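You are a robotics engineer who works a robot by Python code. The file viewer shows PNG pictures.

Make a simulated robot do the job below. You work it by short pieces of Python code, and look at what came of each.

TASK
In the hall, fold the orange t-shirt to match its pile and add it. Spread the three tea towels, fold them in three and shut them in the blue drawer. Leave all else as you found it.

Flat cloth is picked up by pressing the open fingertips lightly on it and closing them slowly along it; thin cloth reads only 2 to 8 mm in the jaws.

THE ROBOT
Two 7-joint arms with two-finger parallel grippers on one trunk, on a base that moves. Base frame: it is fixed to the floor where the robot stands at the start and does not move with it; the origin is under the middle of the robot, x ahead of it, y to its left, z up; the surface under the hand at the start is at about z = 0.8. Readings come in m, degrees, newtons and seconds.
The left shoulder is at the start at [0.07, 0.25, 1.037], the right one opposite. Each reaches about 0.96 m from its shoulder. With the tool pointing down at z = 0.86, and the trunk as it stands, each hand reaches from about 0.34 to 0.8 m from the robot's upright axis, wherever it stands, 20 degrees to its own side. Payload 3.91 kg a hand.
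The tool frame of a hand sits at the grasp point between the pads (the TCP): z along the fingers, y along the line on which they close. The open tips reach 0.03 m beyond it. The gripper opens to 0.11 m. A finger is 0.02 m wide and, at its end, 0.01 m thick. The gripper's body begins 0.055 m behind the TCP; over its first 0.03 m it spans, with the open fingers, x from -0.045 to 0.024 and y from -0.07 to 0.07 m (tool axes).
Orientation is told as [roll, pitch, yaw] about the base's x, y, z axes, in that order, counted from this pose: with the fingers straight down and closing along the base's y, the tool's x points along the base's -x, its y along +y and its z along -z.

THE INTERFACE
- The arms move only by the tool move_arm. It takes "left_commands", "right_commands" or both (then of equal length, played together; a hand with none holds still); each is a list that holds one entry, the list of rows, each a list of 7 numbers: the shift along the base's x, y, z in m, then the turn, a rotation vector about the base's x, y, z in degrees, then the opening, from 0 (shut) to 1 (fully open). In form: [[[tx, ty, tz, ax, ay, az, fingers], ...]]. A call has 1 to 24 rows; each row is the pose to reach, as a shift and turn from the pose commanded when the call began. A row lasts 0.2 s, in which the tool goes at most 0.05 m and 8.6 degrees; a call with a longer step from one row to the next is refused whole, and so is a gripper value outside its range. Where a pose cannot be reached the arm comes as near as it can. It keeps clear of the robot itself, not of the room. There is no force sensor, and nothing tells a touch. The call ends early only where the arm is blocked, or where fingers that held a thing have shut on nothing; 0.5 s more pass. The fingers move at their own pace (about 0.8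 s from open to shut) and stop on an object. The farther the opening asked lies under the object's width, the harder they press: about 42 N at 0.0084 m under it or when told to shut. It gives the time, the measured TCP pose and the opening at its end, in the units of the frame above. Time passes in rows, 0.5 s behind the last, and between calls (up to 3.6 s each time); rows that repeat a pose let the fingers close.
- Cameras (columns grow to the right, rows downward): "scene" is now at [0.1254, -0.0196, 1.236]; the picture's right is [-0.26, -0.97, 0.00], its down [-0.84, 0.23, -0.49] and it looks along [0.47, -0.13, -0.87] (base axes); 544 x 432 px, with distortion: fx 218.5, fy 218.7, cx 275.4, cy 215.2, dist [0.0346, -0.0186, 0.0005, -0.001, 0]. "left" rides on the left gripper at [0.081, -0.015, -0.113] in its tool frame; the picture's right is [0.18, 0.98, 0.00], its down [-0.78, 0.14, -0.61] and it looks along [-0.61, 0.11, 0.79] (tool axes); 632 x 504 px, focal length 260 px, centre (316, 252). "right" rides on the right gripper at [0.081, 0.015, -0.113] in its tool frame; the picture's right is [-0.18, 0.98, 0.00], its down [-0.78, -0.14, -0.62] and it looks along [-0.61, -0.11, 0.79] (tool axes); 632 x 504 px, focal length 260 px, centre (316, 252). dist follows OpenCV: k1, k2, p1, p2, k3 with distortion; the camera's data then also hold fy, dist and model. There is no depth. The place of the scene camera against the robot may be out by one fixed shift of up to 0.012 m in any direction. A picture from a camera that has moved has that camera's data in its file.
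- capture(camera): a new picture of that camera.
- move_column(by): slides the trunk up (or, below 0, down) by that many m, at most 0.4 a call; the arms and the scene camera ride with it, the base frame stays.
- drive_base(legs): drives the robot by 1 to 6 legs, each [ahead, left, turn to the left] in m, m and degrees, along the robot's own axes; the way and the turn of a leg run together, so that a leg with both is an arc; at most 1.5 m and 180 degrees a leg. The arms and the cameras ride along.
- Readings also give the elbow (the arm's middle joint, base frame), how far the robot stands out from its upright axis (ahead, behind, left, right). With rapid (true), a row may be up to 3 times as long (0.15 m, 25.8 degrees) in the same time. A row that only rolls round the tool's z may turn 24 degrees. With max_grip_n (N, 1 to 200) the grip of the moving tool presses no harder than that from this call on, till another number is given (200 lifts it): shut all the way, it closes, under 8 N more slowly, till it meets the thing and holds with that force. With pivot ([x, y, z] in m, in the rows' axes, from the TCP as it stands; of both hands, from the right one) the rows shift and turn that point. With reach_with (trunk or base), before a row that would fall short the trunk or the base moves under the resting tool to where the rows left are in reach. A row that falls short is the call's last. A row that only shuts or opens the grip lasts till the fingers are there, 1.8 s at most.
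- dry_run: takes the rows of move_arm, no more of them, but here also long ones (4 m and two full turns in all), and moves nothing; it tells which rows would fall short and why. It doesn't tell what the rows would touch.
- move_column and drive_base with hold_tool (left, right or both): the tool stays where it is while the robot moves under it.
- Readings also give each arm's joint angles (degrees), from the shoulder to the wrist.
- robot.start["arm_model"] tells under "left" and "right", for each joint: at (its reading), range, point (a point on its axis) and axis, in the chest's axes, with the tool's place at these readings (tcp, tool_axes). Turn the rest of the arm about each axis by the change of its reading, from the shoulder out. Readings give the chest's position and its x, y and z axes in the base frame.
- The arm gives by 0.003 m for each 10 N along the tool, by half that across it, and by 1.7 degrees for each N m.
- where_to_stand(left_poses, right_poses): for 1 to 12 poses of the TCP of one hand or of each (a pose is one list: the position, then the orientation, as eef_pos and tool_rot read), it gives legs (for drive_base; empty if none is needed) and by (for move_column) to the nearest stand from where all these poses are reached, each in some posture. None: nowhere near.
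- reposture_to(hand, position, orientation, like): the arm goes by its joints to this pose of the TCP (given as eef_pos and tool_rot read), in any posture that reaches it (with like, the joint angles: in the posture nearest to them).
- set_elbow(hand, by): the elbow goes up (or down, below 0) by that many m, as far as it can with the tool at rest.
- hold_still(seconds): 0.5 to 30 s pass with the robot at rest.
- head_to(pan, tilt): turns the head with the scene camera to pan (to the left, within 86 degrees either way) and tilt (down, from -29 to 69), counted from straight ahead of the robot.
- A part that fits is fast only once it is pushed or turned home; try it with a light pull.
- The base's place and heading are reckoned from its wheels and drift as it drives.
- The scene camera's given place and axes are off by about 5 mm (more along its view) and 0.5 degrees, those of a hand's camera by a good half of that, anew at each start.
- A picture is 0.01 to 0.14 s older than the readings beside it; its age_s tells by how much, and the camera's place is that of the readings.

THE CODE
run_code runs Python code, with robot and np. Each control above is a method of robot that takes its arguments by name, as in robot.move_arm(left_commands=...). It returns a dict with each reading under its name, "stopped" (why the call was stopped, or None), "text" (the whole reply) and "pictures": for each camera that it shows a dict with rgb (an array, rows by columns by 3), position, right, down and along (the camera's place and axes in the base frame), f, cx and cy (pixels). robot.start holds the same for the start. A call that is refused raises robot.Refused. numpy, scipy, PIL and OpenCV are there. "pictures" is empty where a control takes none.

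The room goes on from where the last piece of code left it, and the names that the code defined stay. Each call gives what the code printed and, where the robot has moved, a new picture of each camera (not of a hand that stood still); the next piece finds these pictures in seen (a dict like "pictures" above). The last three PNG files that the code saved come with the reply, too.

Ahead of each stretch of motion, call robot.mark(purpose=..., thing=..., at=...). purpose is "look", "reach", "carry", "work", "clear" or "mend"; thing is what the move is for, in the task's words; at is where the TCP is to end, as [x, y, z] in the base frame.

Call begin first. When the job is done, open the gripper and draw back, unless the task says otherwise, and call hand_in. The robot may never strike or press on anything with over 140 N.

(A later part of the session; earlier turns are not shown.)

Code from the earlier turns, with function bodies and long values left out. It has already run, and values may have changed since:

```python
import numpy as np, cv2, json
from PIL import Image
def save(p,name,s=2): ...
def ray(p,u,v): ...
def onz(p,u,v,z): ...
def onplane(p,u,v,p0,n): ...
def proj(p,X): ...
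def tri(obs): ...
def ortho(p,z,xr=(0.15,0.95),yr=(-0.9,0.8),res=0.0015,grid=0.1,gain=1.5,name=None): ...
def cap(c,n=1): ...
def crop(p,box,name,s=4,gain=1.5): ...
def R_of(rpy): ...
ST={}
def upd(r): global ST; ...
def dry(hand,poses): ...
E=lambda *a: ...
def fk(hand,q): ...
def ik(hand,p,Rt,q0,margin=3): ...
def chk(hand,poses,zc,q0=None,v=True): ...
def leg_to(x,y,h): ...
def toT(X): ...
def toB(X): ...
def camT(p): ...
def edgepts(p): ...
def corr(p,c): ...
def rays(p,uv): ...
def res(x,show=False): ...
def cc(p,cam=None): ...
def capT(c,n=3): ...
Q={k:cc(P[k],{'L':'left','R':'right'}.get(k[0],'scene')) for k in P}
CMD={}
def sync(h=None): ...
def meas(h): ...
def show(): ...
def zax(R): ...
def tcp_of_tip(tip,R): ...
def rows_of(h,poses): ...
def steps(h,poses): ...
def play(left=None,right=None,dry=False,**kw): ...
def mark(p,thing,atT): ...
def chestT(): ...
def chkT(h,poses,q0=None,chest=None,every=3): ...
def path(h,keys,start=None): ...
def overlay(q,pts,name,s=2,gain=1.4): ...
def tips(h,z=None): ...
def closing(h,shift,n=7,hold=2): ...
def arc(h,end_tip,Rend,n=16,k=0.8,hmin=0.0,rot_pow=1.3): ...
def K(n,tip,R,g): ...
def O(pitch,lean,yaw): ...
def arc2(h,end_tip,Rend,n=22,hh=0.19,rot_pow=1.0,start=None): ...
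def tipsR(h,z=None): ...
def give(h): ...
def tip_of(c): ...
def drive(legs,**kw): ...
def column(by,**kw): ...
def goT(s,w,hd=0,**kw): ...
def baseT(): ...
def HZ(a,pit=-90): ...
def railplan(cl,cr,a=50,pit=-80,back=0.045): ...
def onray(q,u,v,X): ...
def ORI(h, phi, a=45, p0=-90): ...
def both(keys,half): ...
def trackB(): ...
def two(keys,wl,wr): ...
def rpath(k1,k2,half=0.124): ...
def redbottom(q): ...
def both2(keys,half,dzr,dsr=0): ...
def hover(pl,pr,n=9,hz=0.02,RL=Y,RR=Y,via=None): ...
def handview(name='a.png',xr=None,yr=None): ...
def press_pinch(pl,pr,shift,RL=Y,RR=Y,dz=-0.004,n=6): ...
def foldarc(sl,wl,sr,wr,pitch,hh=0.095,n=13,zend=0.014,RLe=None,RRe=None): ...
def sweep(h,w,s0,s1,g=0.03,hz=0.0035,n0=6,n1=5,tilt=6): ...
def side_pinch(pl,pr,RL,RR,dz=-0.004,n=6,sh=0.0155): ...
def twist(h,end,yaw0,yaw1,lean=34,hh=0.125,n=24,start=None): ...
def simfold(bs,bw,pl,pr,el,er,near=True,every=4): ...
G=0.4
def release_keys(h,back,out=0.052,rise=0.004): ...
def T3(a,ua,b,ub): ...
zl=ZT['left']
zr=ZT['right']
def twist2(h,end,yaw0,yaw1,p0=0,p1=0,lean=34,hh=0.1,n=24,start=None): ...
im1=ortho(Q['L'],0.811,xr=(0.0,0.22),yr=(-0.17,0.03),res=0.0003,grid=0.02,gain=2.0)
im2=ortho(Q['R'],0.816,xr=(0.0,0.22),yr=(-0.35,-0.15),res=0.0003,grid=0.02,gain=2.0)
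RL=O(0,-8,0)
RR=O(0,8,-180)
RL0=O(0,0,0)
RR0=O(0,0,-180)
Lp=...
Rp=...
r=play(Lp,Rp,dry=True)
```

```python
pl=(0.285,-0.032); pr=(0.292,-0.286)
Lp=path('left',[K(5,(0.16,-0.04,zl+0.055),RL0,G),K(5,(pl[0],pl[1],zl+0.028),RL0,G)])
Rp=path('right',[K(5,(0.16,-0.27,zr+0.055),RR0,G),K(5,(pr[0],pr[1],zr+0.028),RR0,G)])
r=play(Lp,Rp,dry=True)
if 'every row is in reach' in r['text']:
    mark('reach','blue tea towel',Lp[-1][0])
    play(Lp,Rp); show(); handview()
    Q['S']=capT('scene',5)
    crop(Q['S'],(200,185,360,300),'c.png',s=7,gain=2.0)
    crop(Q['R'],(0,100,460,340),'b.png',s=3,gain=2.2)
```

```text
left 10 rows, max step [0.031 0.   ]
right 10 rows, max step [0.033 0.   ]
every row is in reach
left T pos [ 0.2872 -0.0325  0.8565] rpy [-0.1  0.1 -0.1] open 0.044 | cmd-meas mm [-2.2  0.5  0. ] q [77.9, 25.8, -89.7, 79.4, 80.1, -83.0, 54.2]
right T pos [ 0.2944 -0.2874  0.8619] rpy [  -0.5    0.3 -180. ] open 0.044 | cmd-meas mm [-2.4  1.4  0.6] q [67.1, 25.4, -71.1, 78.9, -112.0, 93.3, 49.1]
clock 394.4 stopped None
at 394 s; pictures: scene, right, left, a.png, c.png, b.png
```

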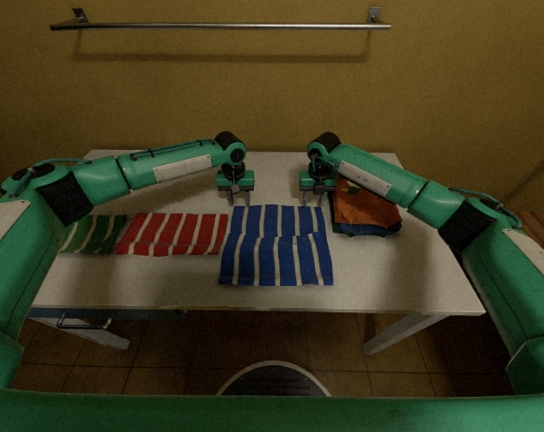

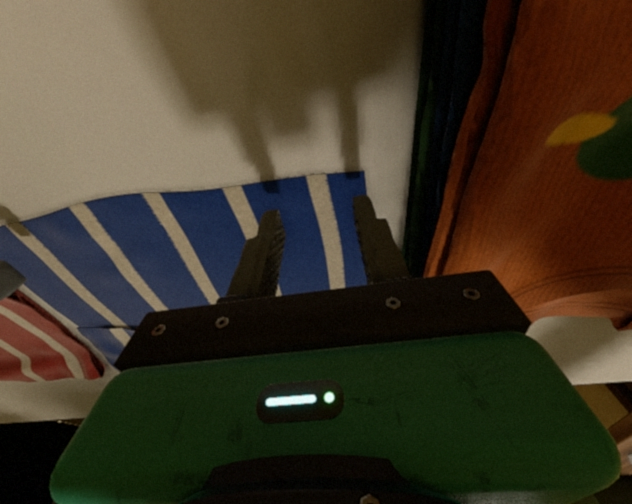

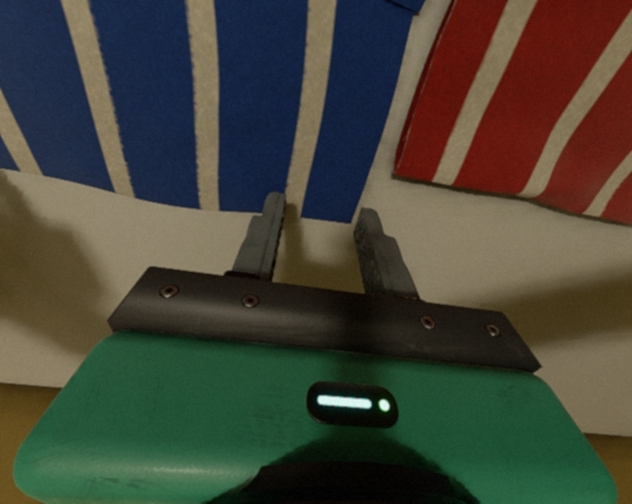

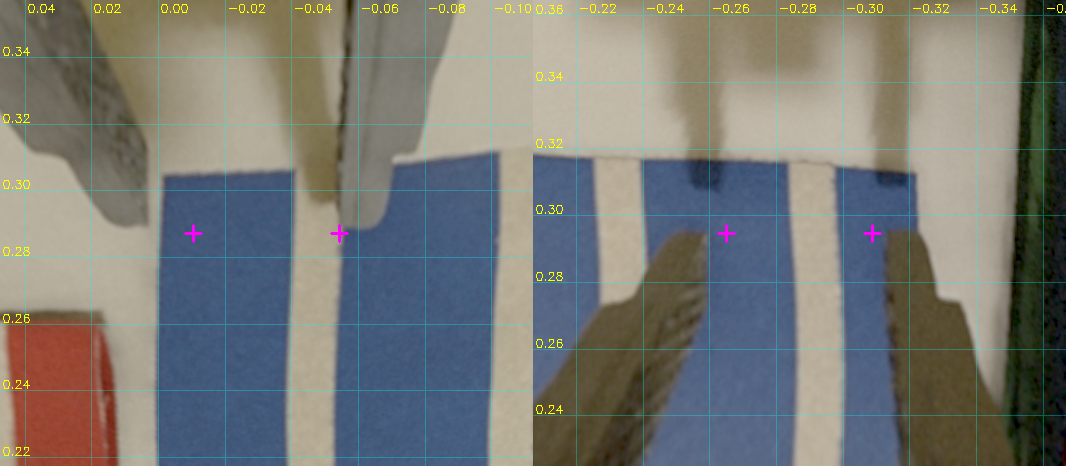

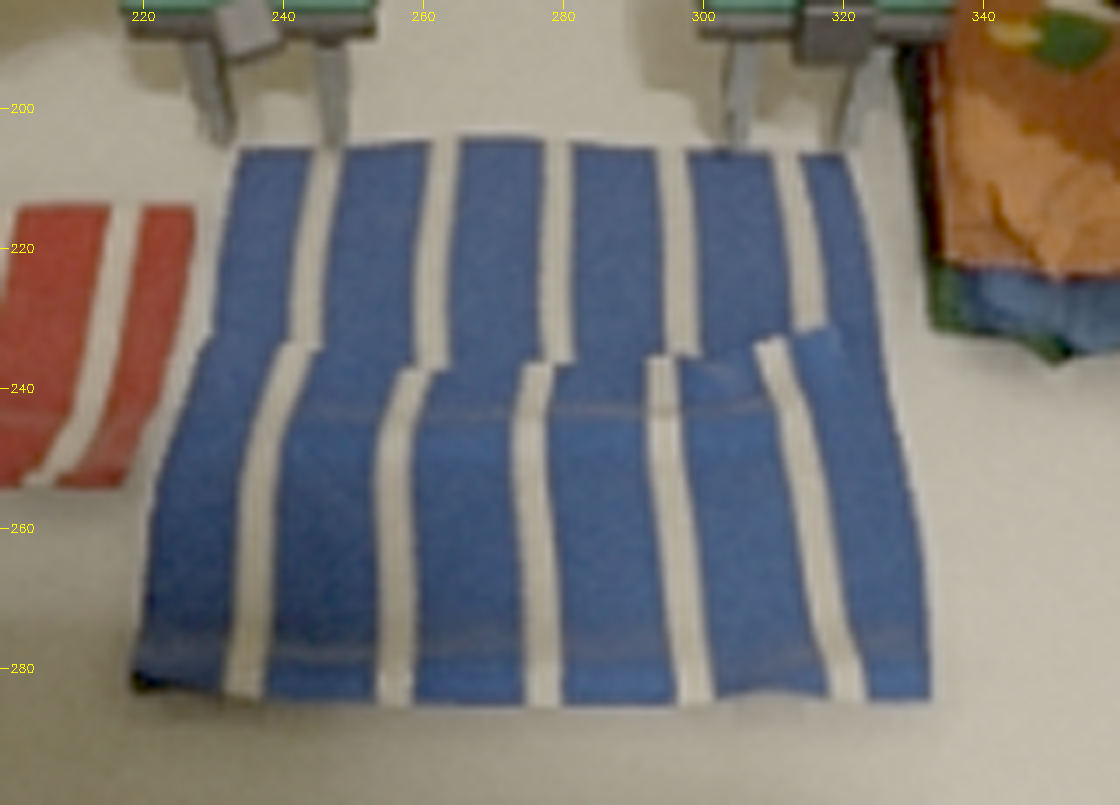

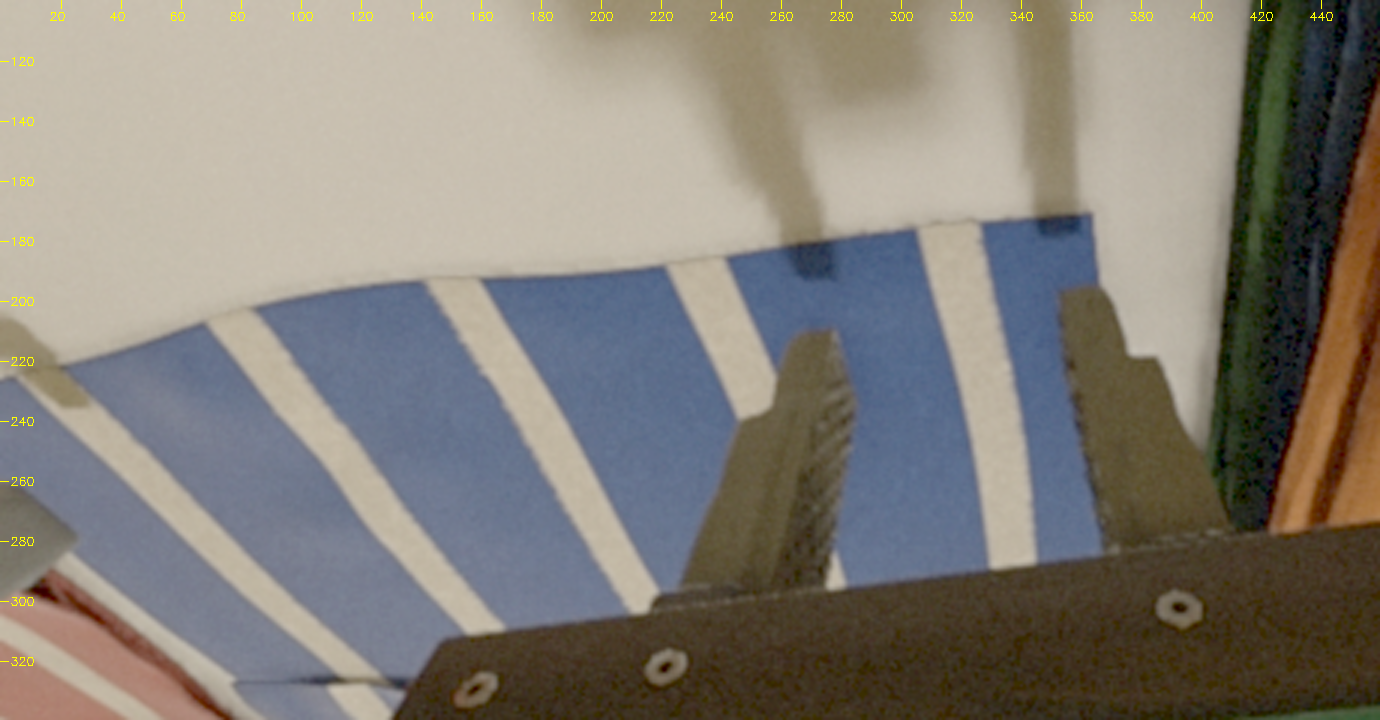

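```python
pl=(0.288,-0.026); pr=(0.298,-0.295)
for h in CMD: CMD[h][2]=0.038/0.11
mark('reach','blue tea towel',[pl[0],pl[1],0.826])
side_pinch(pl,pr,RL0,RR0,dz=-0.004,n=7,sh=0.018)
print(tip_of(CMD['left']),tip_of(CMD['right']))
```

```text
give {'left': 2.0000000000000018, 'right': 4.1999999999999815}
left T pos [ 0.2891 -0.0438  0.8263] rpy [-0.1 -0.4  0.2] open 0.0023 | cmd-meas mm [-1.1 -0.2 -3.1] q [76.0, 23.7, -91.1, 76.6, 78.6, -80.2, 54.3]
right T pos [ 0.3009 -0.2782  0.8347] rpy [  -0.3    0.6 -180. ] open 0.0022 | cmd-meas mm [-2.9  1.2 -3.3] q [65.8, 23.2, -72.3, 75.2, -113.7, 90.6, 48.0]
clock 397.1 stopped None
[ 0.288  -0.044   0.7932] [ 0.298  -0.277   0.8014]
at 397 s; pictures: scene, right, left
```

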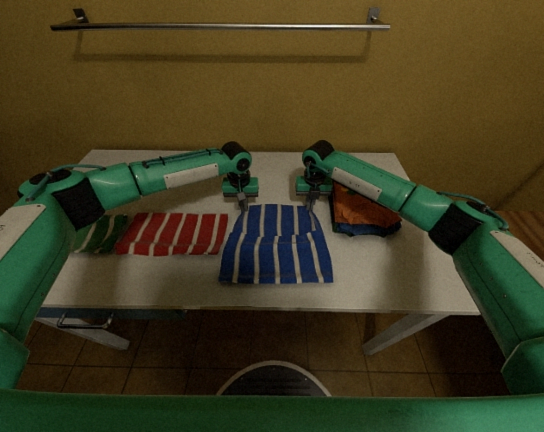

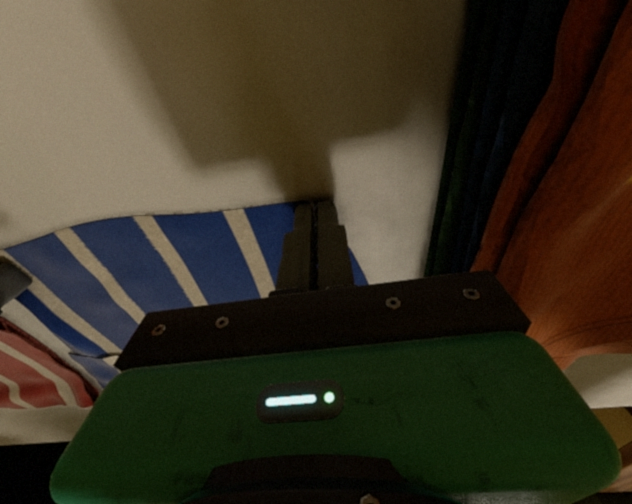

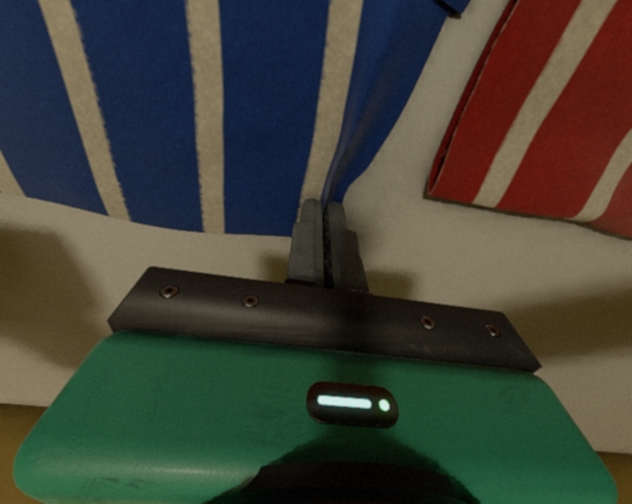

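```python
Lp=twist2('left',[0.040,-0.040,zl+0.023],0,-180,0,0,lean=36,hh=0.10)
Rp=twist2('right',[0.047,-0.270,zr+0.023],-180,0,0,0,lean=36,hh=0.10)
r=play(Lp,Rp,dry=True)
if 'every row is in reach' in r['text']:
    mark('work','blue tea towel',Lp[-1][0])
    play(Lp,Rp); show(); print(toT(ST['right_elbow']),toT(ST['left_elbow']))
    Q['L']=capT('left',2); Q['R']=capT('right',2); Q['S']=capT('scene',5)
    crop(Q['S'],(200,205,360,320),'c.png',s=7,gain=2.0)
    ortho(Q['S'],0.806,xr=(-0.07,0.28),yr=(-0.45,0.1),res=0.0006,grid=0.05,name='a.png')
```

```text
left 24 rows, max step [0.016 8.218]
right 24 rows, max step [0.016 8.218]
every row is in reach
left T pos [ 0.0415 -0.0224  0.8461] rpy [ 36.2  -0.  179.7] open 0.0022 | cmd-meas mm [-1.5  0.1 -0.3] q [58.0, 57.5, -83.5, 125.7, 80.1, -50.1, -118.1]
right T pos [ 0.0499 -0.2881  0.851 ] rpy [35.6  0.3  0.4] open 0.0023 | cmd-meas mm [-2.9  0.5  0.8] q [43.0, 55.0, -63.8, 124.5, -100.5, 61.4, -122.1]
clock 402.5 stopped None
[-0.1375 -0.7186  1.001 ] [-0.1093  0.4249  1.053 ]
at 402 s; pictures: scene, right, left, c.png, a.png
```

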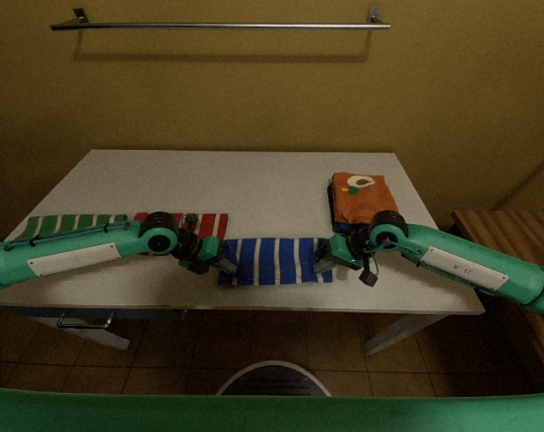

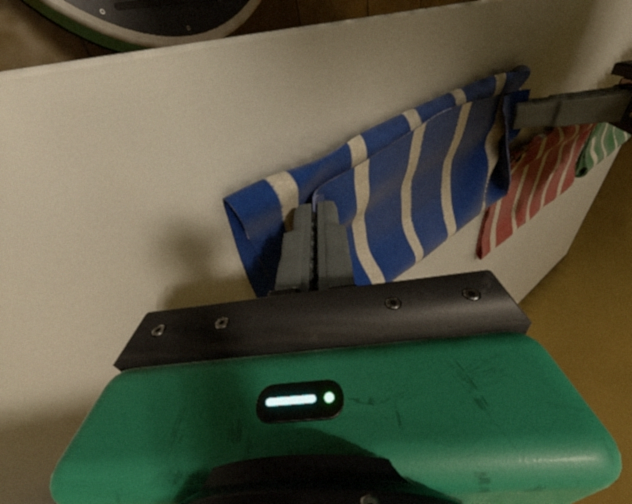

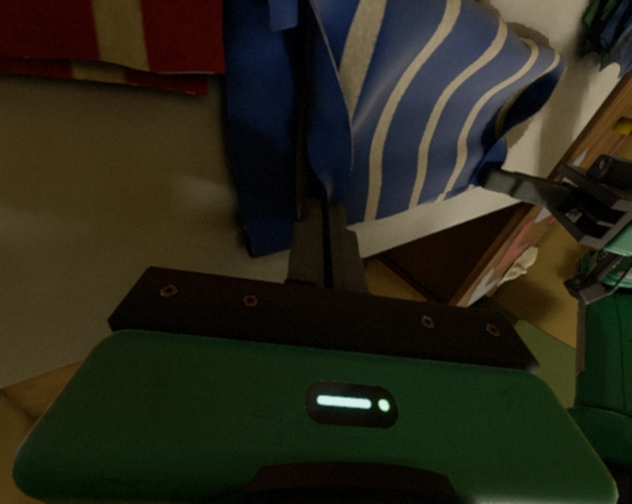

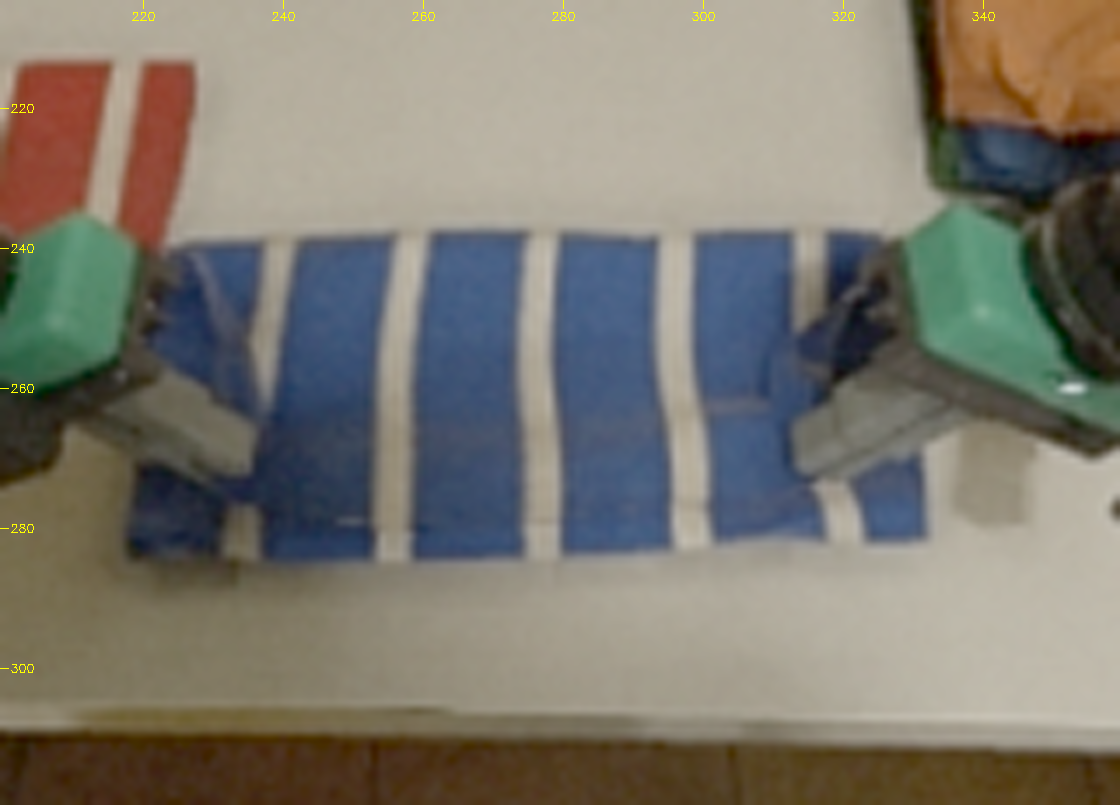

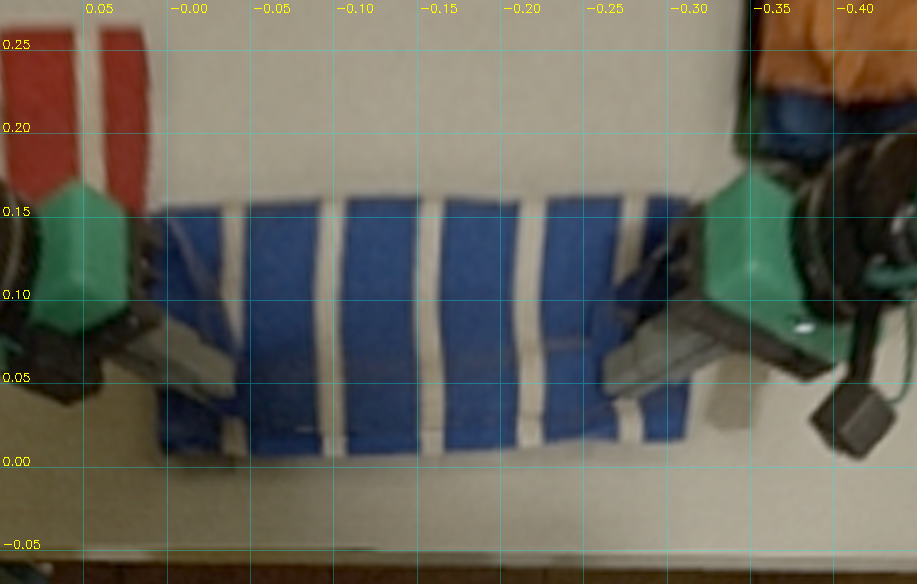

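```python
tl=tip_of(CMD['left']); tr=tip_of(CMD['right']); RL=CMD['left'][1]; RR=CMD['right'][1]; g=0.024/0.11
Lp=path('left',[K(3,tl+[0.002,0.007,0.001],RL,g),K(4,tl+[0.014,0.056,-0.002],RL,g),K(4,tl+[0.012,0.07,0.07],O(0,-20,-180),g)])
Rp=path('right',[K(3,tr+[0.002,-0.007,0.001],RR,g),K(4,tr+[0.014,-0.056,-0.002],RR,g),K(4,tr+[0.012,-0.065,0.07],O(0,20,0),g)])
r=play(Lp,Rp,dry=True)
if 'every row is in reach' in r['text']:
    mark('clear','blue tea towel',Lp[-1][0])
    play(Lp,Rp); show(); print(toT(ST['right_elbow']),toT(ST['left_elbow']))
    Q['L']=capT('left',2); Q['R']=capT('right',2); Q['S']=capT('scene',5)
    crop(Q['S'],(200,205,360,320),'c.png',s=7,gain=2.0)
    crop(Q['L'],(250,0,632,290),'a.png',s=3,gain=2.2)
    crop(Q['R'],(250,0,632,290),'b.png',s=3,gain=2.0)
```

```text
left 11 rows, max step [0.026 4.   ]
right 11 rows, max step [0.026 4.   ]
every row is in reach
left T pos [0.0533 0.0402 0.9204] rpy [ 19.8  -0.2 179.9] open 0.0242 | cmd-meas mm [-1.3  0.1 -0.7] q [70.4, 61.1, -80.9, 129.3, 85.4, -71.4, -113.7]
right T pos [ 0.0617 -0.3467  0.9247] rpy [19.7  0.2 -0. ] open 0.0242 | cmd-meas mm [-2.7  1.4  1. ] q [54.8, 58.0, -61.4, 127.8, -96.9, 81.3, -116.2]
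clock 405.1 stopped None
[-0.1202 -0.7317  1.0532] [-0.1079  0.4388  1.108 ]
at 405 s; pictures: scene, right, left, c.png, a.png, b.png
```

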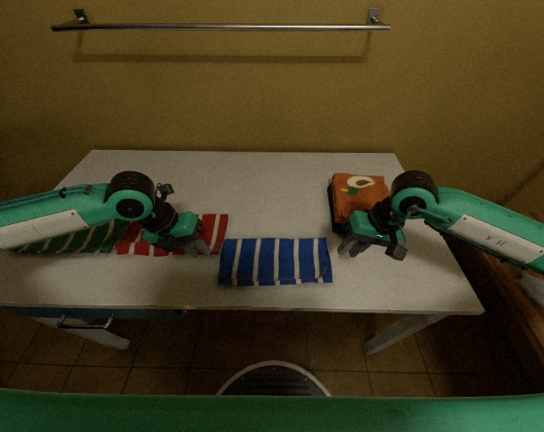

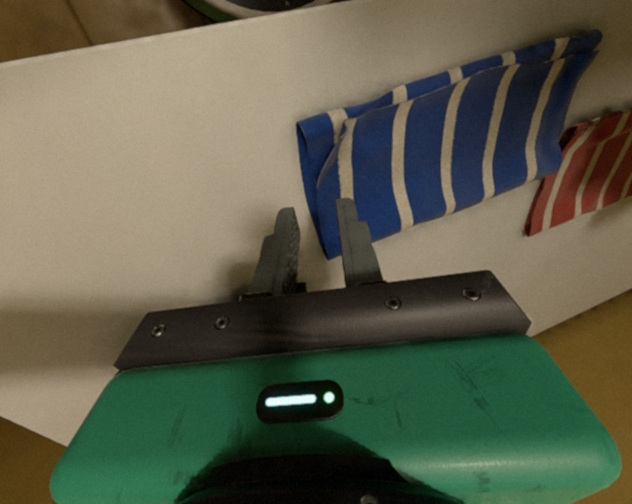

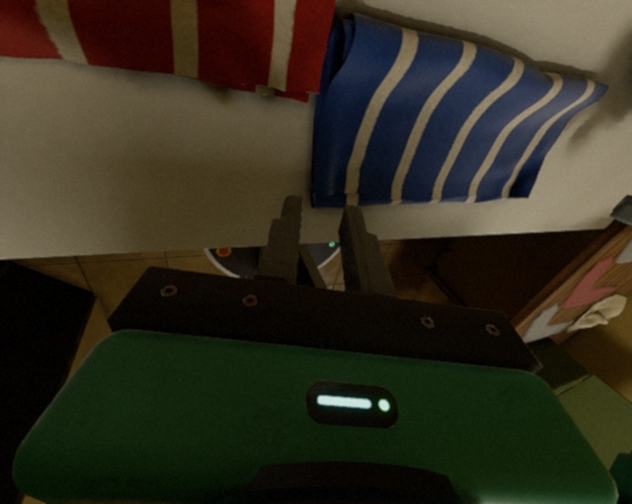

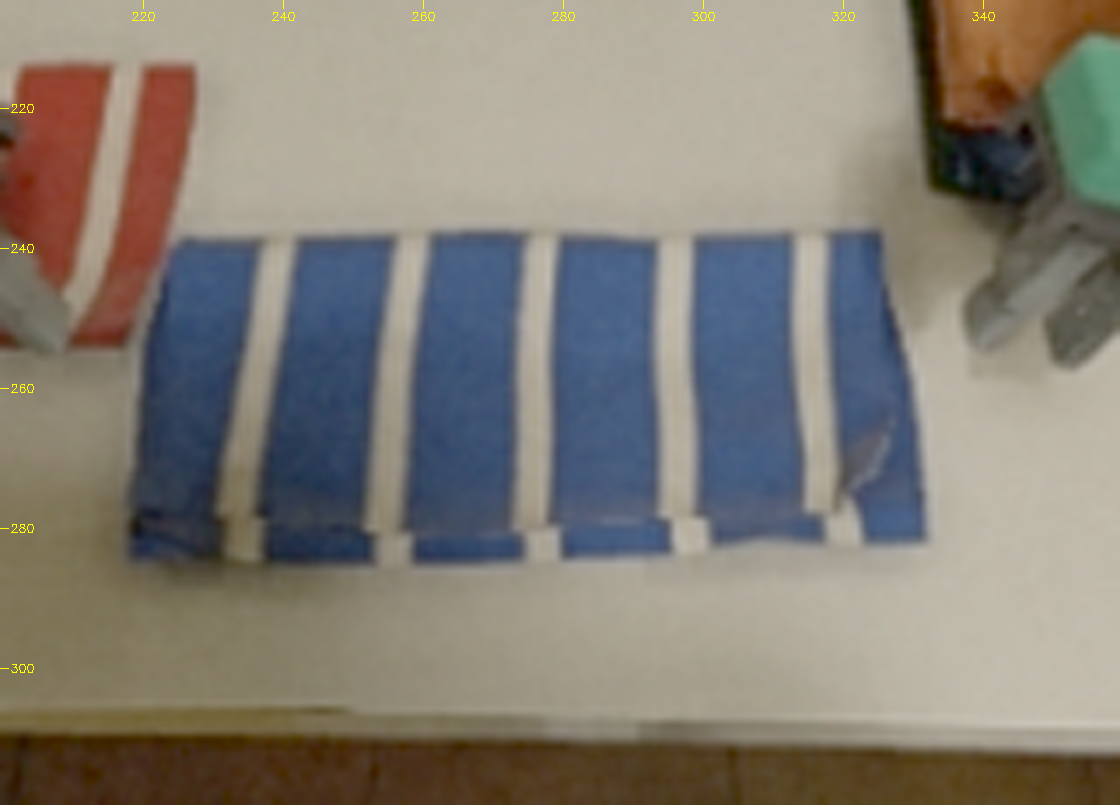

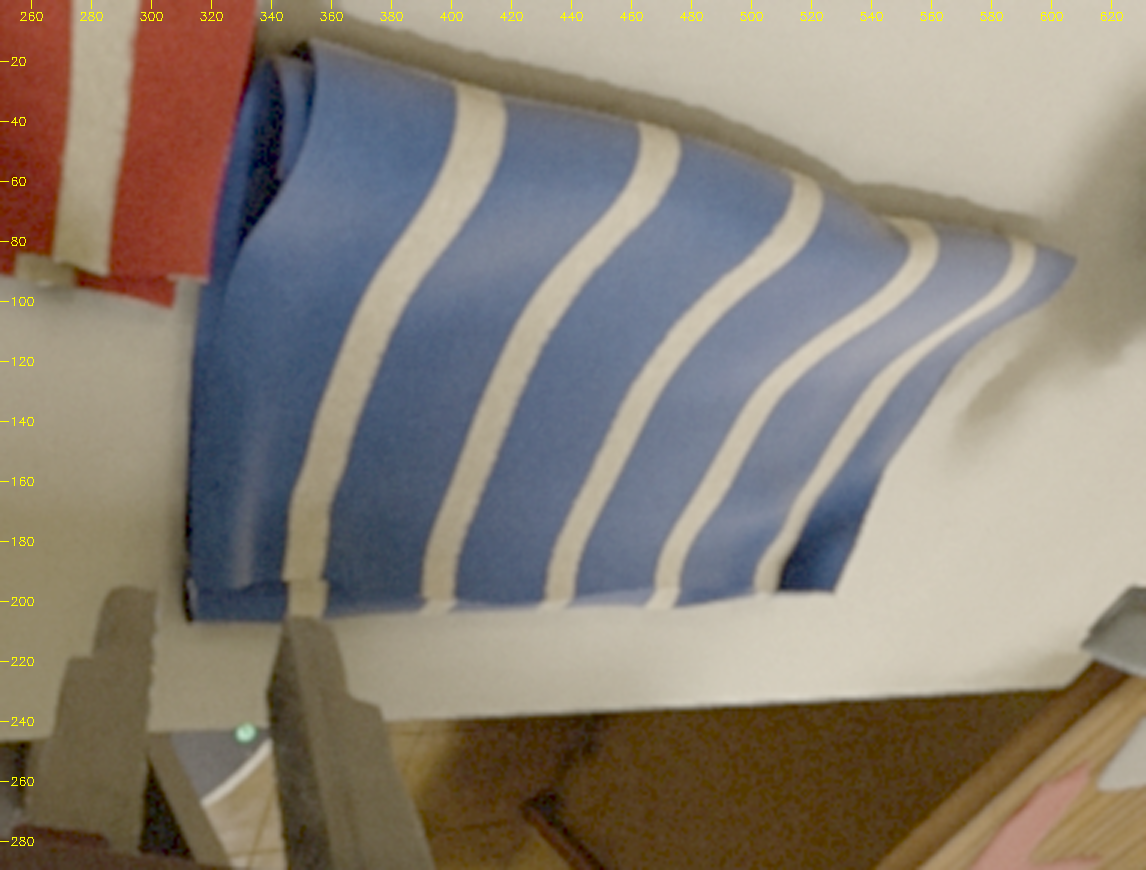

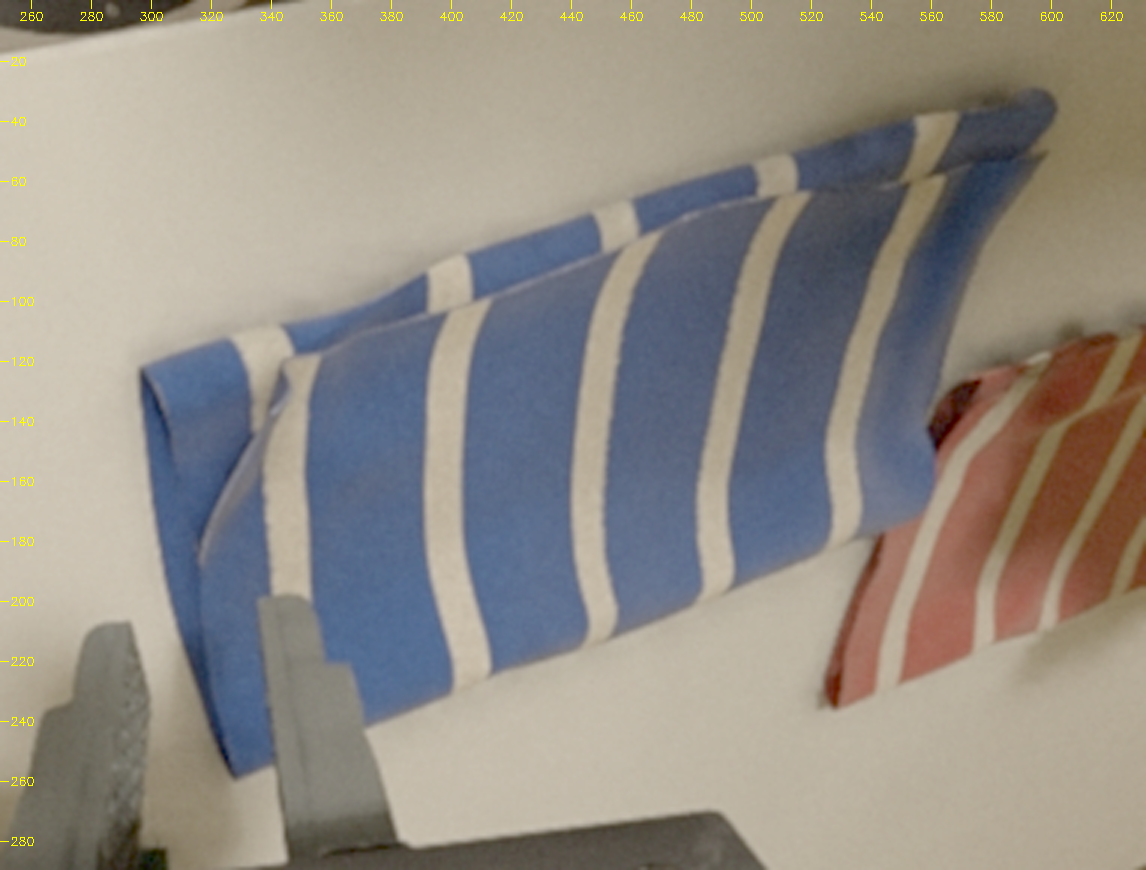

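```python
RR=O(0,20,0)
Rp=path('right',[K(5,(0.05,-0.262,zr+0.05),RR,0),K(3,(0.05,-0.256,zr+0.013),RR,0),K(6,(0.045,-0.322,zr+0.011),RR,0),K(3,(0.045,-0.325,zr+0.07),RR,0.1)])
r=play(None,Rp,dry=True)
if 'every row is in reach' in r['text']:
    mark('mend','blue tea towel',Rp[-1][0])
    play(None,Rp); show()
    Q['R']=capT('right',2); Q['S']=capT('scene',5)
    crop(Q['R'],(250,0,632,290),'b.png',s=3,gain=2.0)
    crop(Q['S'],(0,280,220,360),'c.png',s=6,gain=2.5)
    crop(Q['Rh'],(60,70,600,230),'a.png',s=2.5,gain=2.2)
```

```text
right 17 rows, max step [0.027 0.   ]
every row is in reach
left T pos [0.0533 0.0401 0.92  ] rpy [ 19.8  -0.3 179.9] open 0.0242 | cmd-meas mm [-1.3  0.2 -0.3] q [70.3, 61.0, -81.0, 129.2, 85.4, -71.3, -113.7]
right T pos [ 0.0476 -0.336   0.9019] rpy [19.7  0.2  0.1] open 0.011 | cmd-meas mm [-2.6  0.8  0.8] q [52.4, 57.3, -63.4, 129.3, -100.8, 79.4, -114.4]
clock 408.8 stopped None
at 409 s; pictures: scene, right, b.png, c.png, a.png
```

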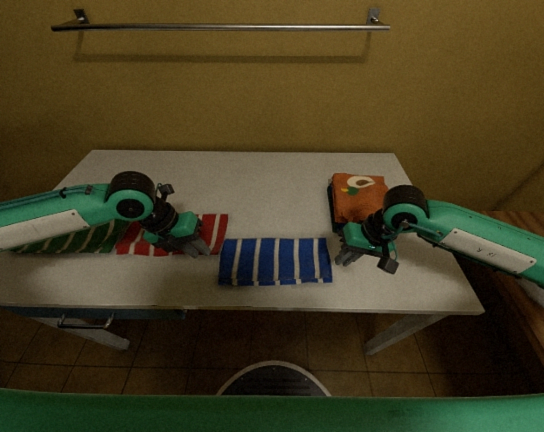

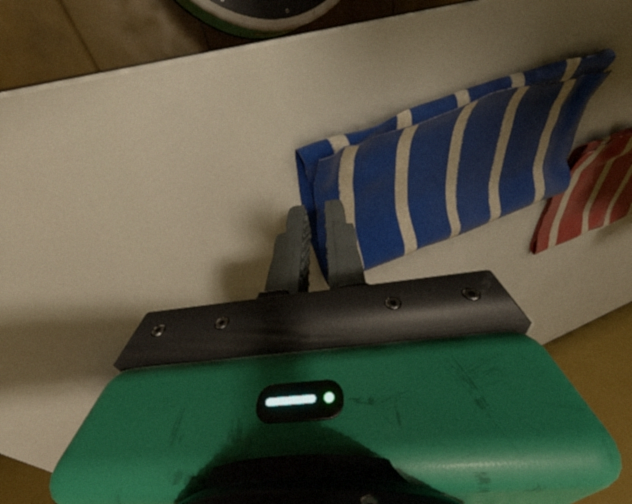

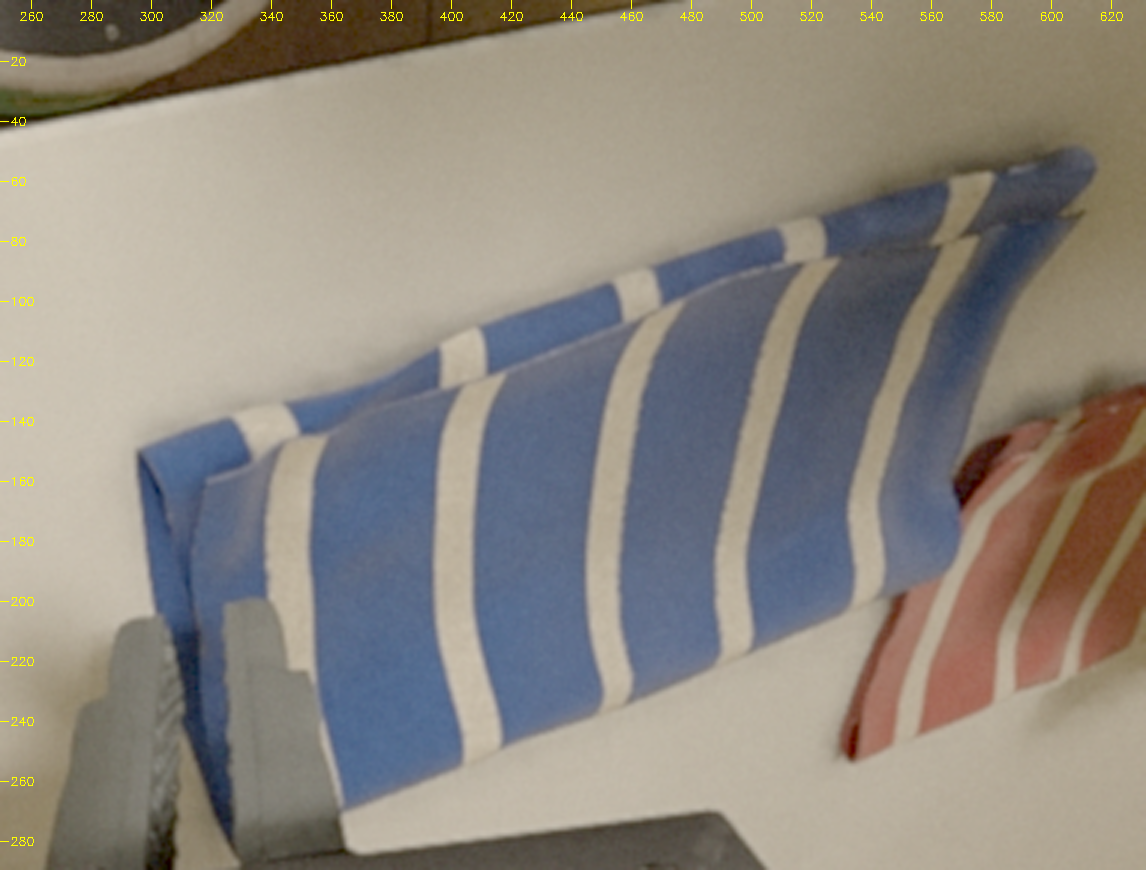

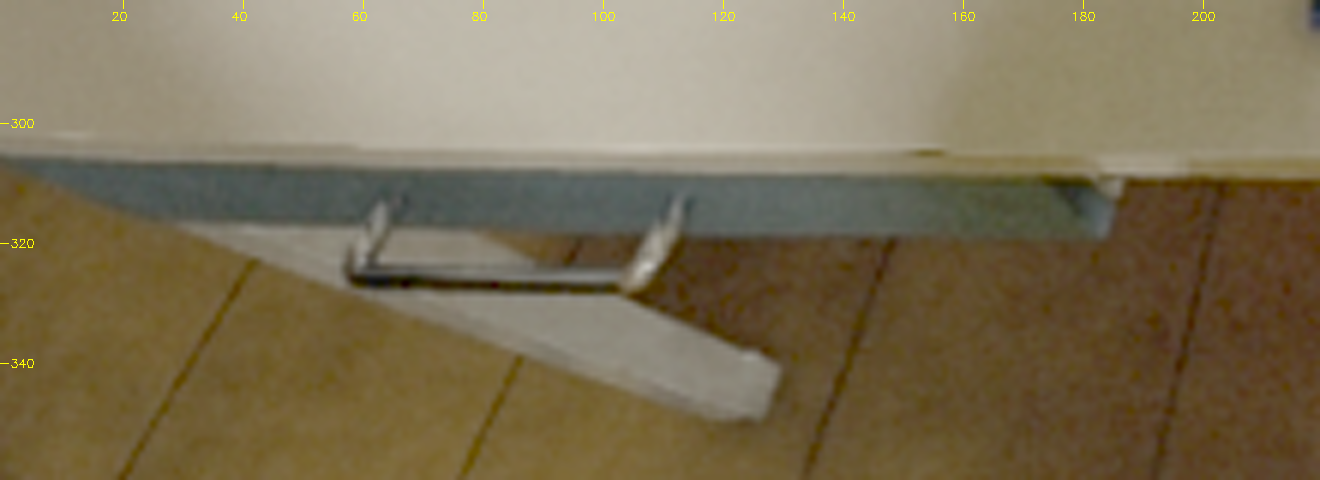

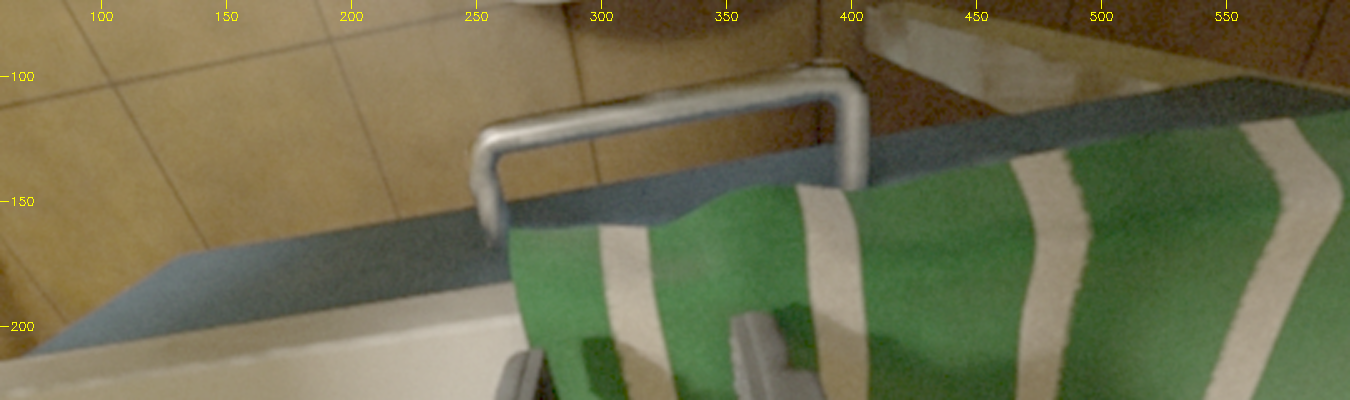

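```python
a=Q['Sh0']; b=Q['Sh']
im=[cv2.resize(np.clip(255*(q['rgb'][295:345,x0:x0+200]/255.)**(1/2.5),0,255).astype(np.uint8),None,fx=6,fy=6,interpolation=cv2.INTER_CUBIC) for q,x0 in((a,110),(b,160))]
Image.fromarray(np.vstack(im)).save('a.png')
for nm,obs in [('bar right corner',[(Q['S'],104,326.5),(Q['Rh'],255,126),(a,234,324.5)]),
 ('bar left corner',[(Q['S'],58.5,325),(Q['Rh'],398,102),(a,184,323.5)]),
 ('post right root',[(Q['S'],113.5,313),(Q['Rh'],257,166)]),
 ('front bottom right',[(Q['S'],184,319.5),(Q['Rh'],131,172),(a,297,319.5)]),
 ('front bottom left',[(Q['S'],25,316.5),(Q['Rh'],557,101)])]:
    X,e=tri(obs); print(nm,X.round(4),np.round(e,4))
ortho(Q['L'],0.0,xr=(-2.2,0.0),yr=(-1.4,1.4),res=0.003,grid=0.2,gain=2.5,name='b.png')
```

```text
bar right corner [-0.0709  0.3255  0.7037] [0.0038 0.0047 0.0076]
bar left corner [-0.0681  0.4615  0.7041] [0.0005 0.0014 0.001 ]
post right root [-0.0354  0.3204  0.7045] [0.0007 0.0007]
front bottom right [-0.0361  0.1339  0.6372] [0.0021 0.0016 0.0029]
front bottom left [-0.0239  0.6632  0.6223] [0.0005 0.0005]
at 409 s; pictures: a.png, b.png
```

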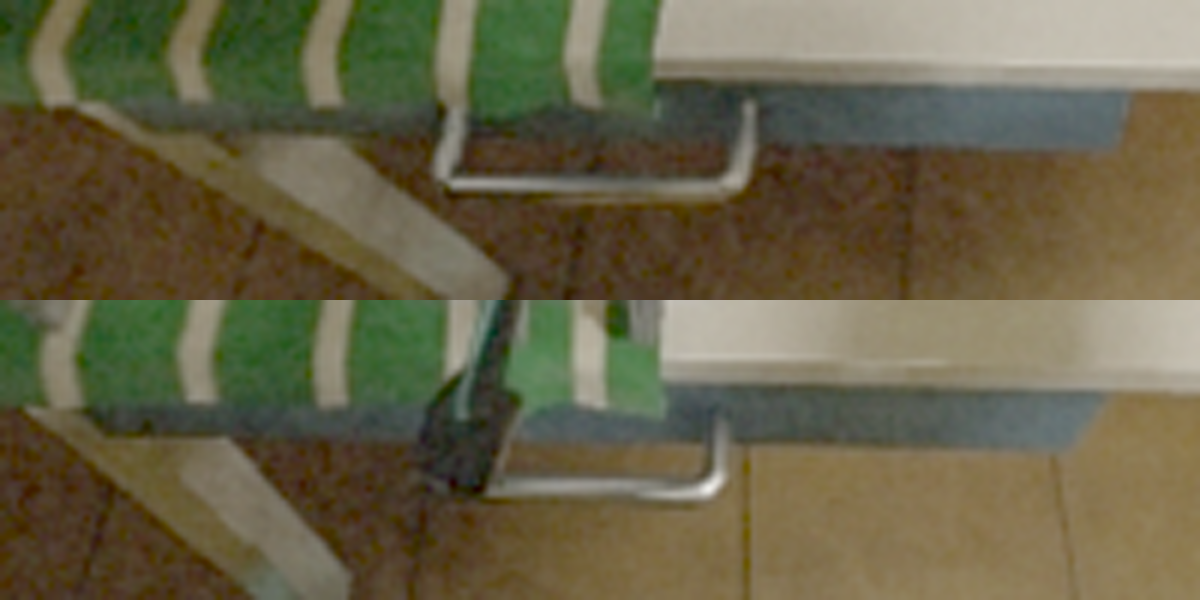

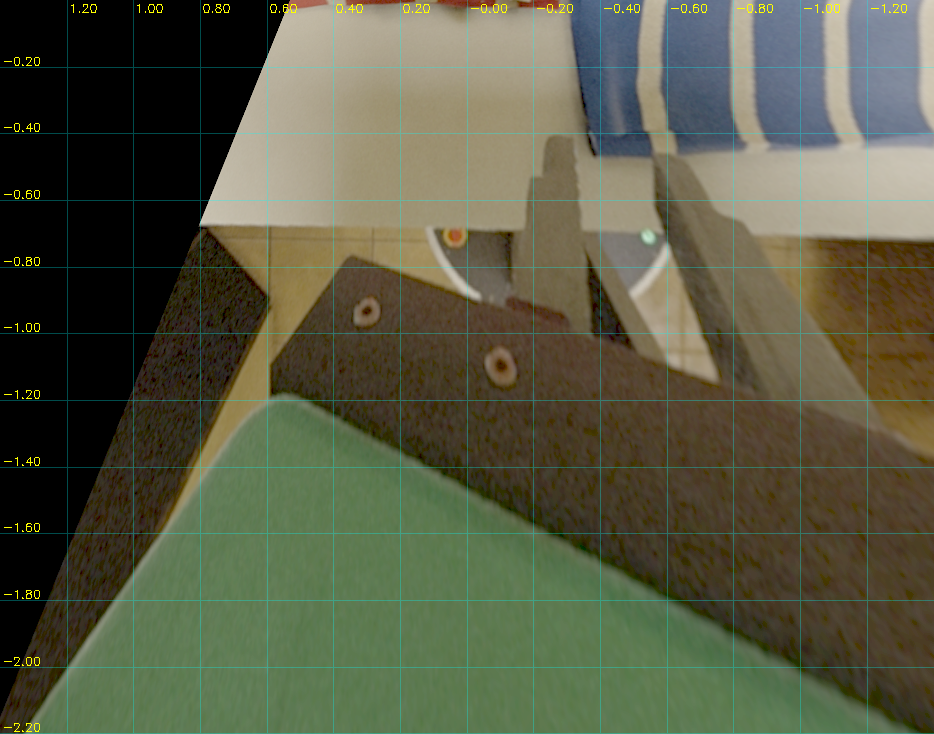

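```python
def wval(e): return (e[0]+0.316)*0.688-(e[1]-1.007)*0.725
def sim(bs,bw,keysL,keysR=None,dz=0,every=3):
    c,A=chestT(); b=baseT()[0]; d=np.array([bs-b[0],bw-b[1],dz]); ch=(c+d,A)
    for h,keys in(('left',keysL),('right',keysR)):
        if keys is None: continue
        st=[CMD[h][0]+d,CMD[h][1],CMD[h][2]]
        chkT(h,path(h,keys,start=st),chest=ch,every=every)
BAR=np.array([-0.070,0.393,0.704])
RH=O(-60,0,-90); u=zax(RH)
kl=[K(12,BAR-0.04*u,RH,0.36),K(3,BAR+0.016*u,RH,0.36),K(12,BAR+0.016*zax(O(-45,0,-90))+[-0.29,0,0],O(-45,0,-90),0)]
sim(-0.66,-0.02,kl)
print(robot.start['arm_model']['left']['range'])
```

```text
left 0 [-0.22  0.18  0.91] err 0.0 0.0 [  68.   64.  -81.  130.   80.  -65. -109.] elb [-0.41  0.58  1.11]
left 3 [-0.21  0.24  0.87] err 0.0 0.0 [ 58.  76. -82. 131.  62. -45. -92.] elb [-0.49  0.61  1.12]
left 6 [-0.18  0.32  0.82] err 0.0 0.0 [ 43.  81. -79. 124.  29. -26. -57.] elb [-0.53  0.62  1.12]
left 9 [-0.15  0.38  0.77] err 0.0 0.0 [ 21.  77. -64. 115. -14. -28.  -6.] elb [-0.54  0.61  1.08]
left 12 [-0.11  0.39  0.73] err 0.0 0.0 [ 16.  66. -58. 105. -25. -35.   8.] elb [-0.53  0.59  1.01]
left 15 [-0.09  0.39  0.71] err 0.0 0.0 [ 20.  63. -60. 100. -21. -33.   5.] elb [-0.51  0.58  0.99]
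left 18 [-0.15  0.39  0.71] err 0.0 0.0 [ 15.  69. -61. 109. -22. -37.   7.] elb [-0.54  0.6   1.02]
left 21 [-0.25  0.39  0.71] err 0.0 0.0 [  5.  77. -63. 119. -30. -42.  17.] elb [-0.57  0.62  1.07]
left 24 [-0.34  0.39  0.71] err 0.0 0.0 [ -3.  83. -67. 126. -39. -48.  26.] elb [-0.58  0.63  1.11]
left 26 [-0.37  0.39  0.71] err 0.0 0.0 [ -6.  85. -69. 128. -41. -49.  28.] elb [-0.59  0.63  1.12]
[[-66.0, 170.0], [-23.0, 147.0], [-147.0, 147.0], [2.0, 144.0], [-164.0, 164.0], [-115.0, 115.0], [-172.0, 172.0]]
at 409 s; pictures: none, as the robot has not moved
```

```python
mark('reach','blue drawer',BAR)
goT(-0.65,-0.08,0); print(baseT()); show()
Lp=path('left',[K(13,BAR-0.05*u,RH,0.36)])
r=play(Lp,None,dry=True)
L2=path('left',[K(3,BAR+0.016*u,RH,0.36),K(12,BAR+0.016*zax(O(-45,0,-90))+[-0.29,0,0],O(-45,0,-90),0)],start=Lp[-1])
r2=play(Lp+L2,None,dry=True)
print([np.round(tip_of(c),3) for c in Lp[::3]])
if 'every row is in reach' in r['text']:
    play(Lp,None); show(); e=toT(ST['left_elbow']); print(e,wval(e))
    Q['L']=capT('left',3); Q['S']=capT('scene',3)
    crop(Q['L'],(0,0,632,400),'a.png',s=2,gain=2.2)
```

```text
(array([-0.652, -0.08 ]), 0.4)
left T pos [-0.2239  0.1139  0.9202] rpy [  19.8   -0.2 -179.6] open 0.0242 | cmd-meas mm [-1.3  0.2 -0.3] q [70.3, 61.1, -81.0, 129.2, 85.4, -71.3, -113.8]
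right T pos [-0.2268 -0.2623  0.9019] rpy [19.7  0.2  0.6] open 0.011 | cmd-meas mm [-2.6  0.8  0.8] q [52.4, 57.3, -63.5, 129.3, -100.8, 79.3, -114.4]
clock 411.1 stopped None
left 13 rows, max step [0.035 7.403]
every row is in reach
left 28 rows, max step [0.035 7.403]
every row is in reach
[array([-0.219,  0.114,  0.885]), array([-0.192,  0.176,  0.848]), array([-0.16 ,  0.26 ,  0.799]), array([-0.13 ,  0.342,  0.754]), array([-0.113,  0.393,  0.729])]
left T pos [-0.1372  0.3933  0.7438] rpy [ 59.8  -0.2 -90.4] open 0.0392 | cmd-meas mm [-2.1 -0.3  0.2] q [7.9, 74.8, -51.9, 106.8, -31.1, -29.3, 17.7]
right T pos [-0.226  -0.2619  0.9016] rpy [19.7  0.3  0.6] open 0.011 | cmd-meas mm [-3.3  0.4  1.1] q [52.4, 57.2, -63.5, 129.1, -100.8, 79.3, -114.5]
clock 414.3 stopped None
[-0.5588  0.5517  1.0579] 0.16299563325830163
at 414 s; pictures: scene, right, left, a.png
```

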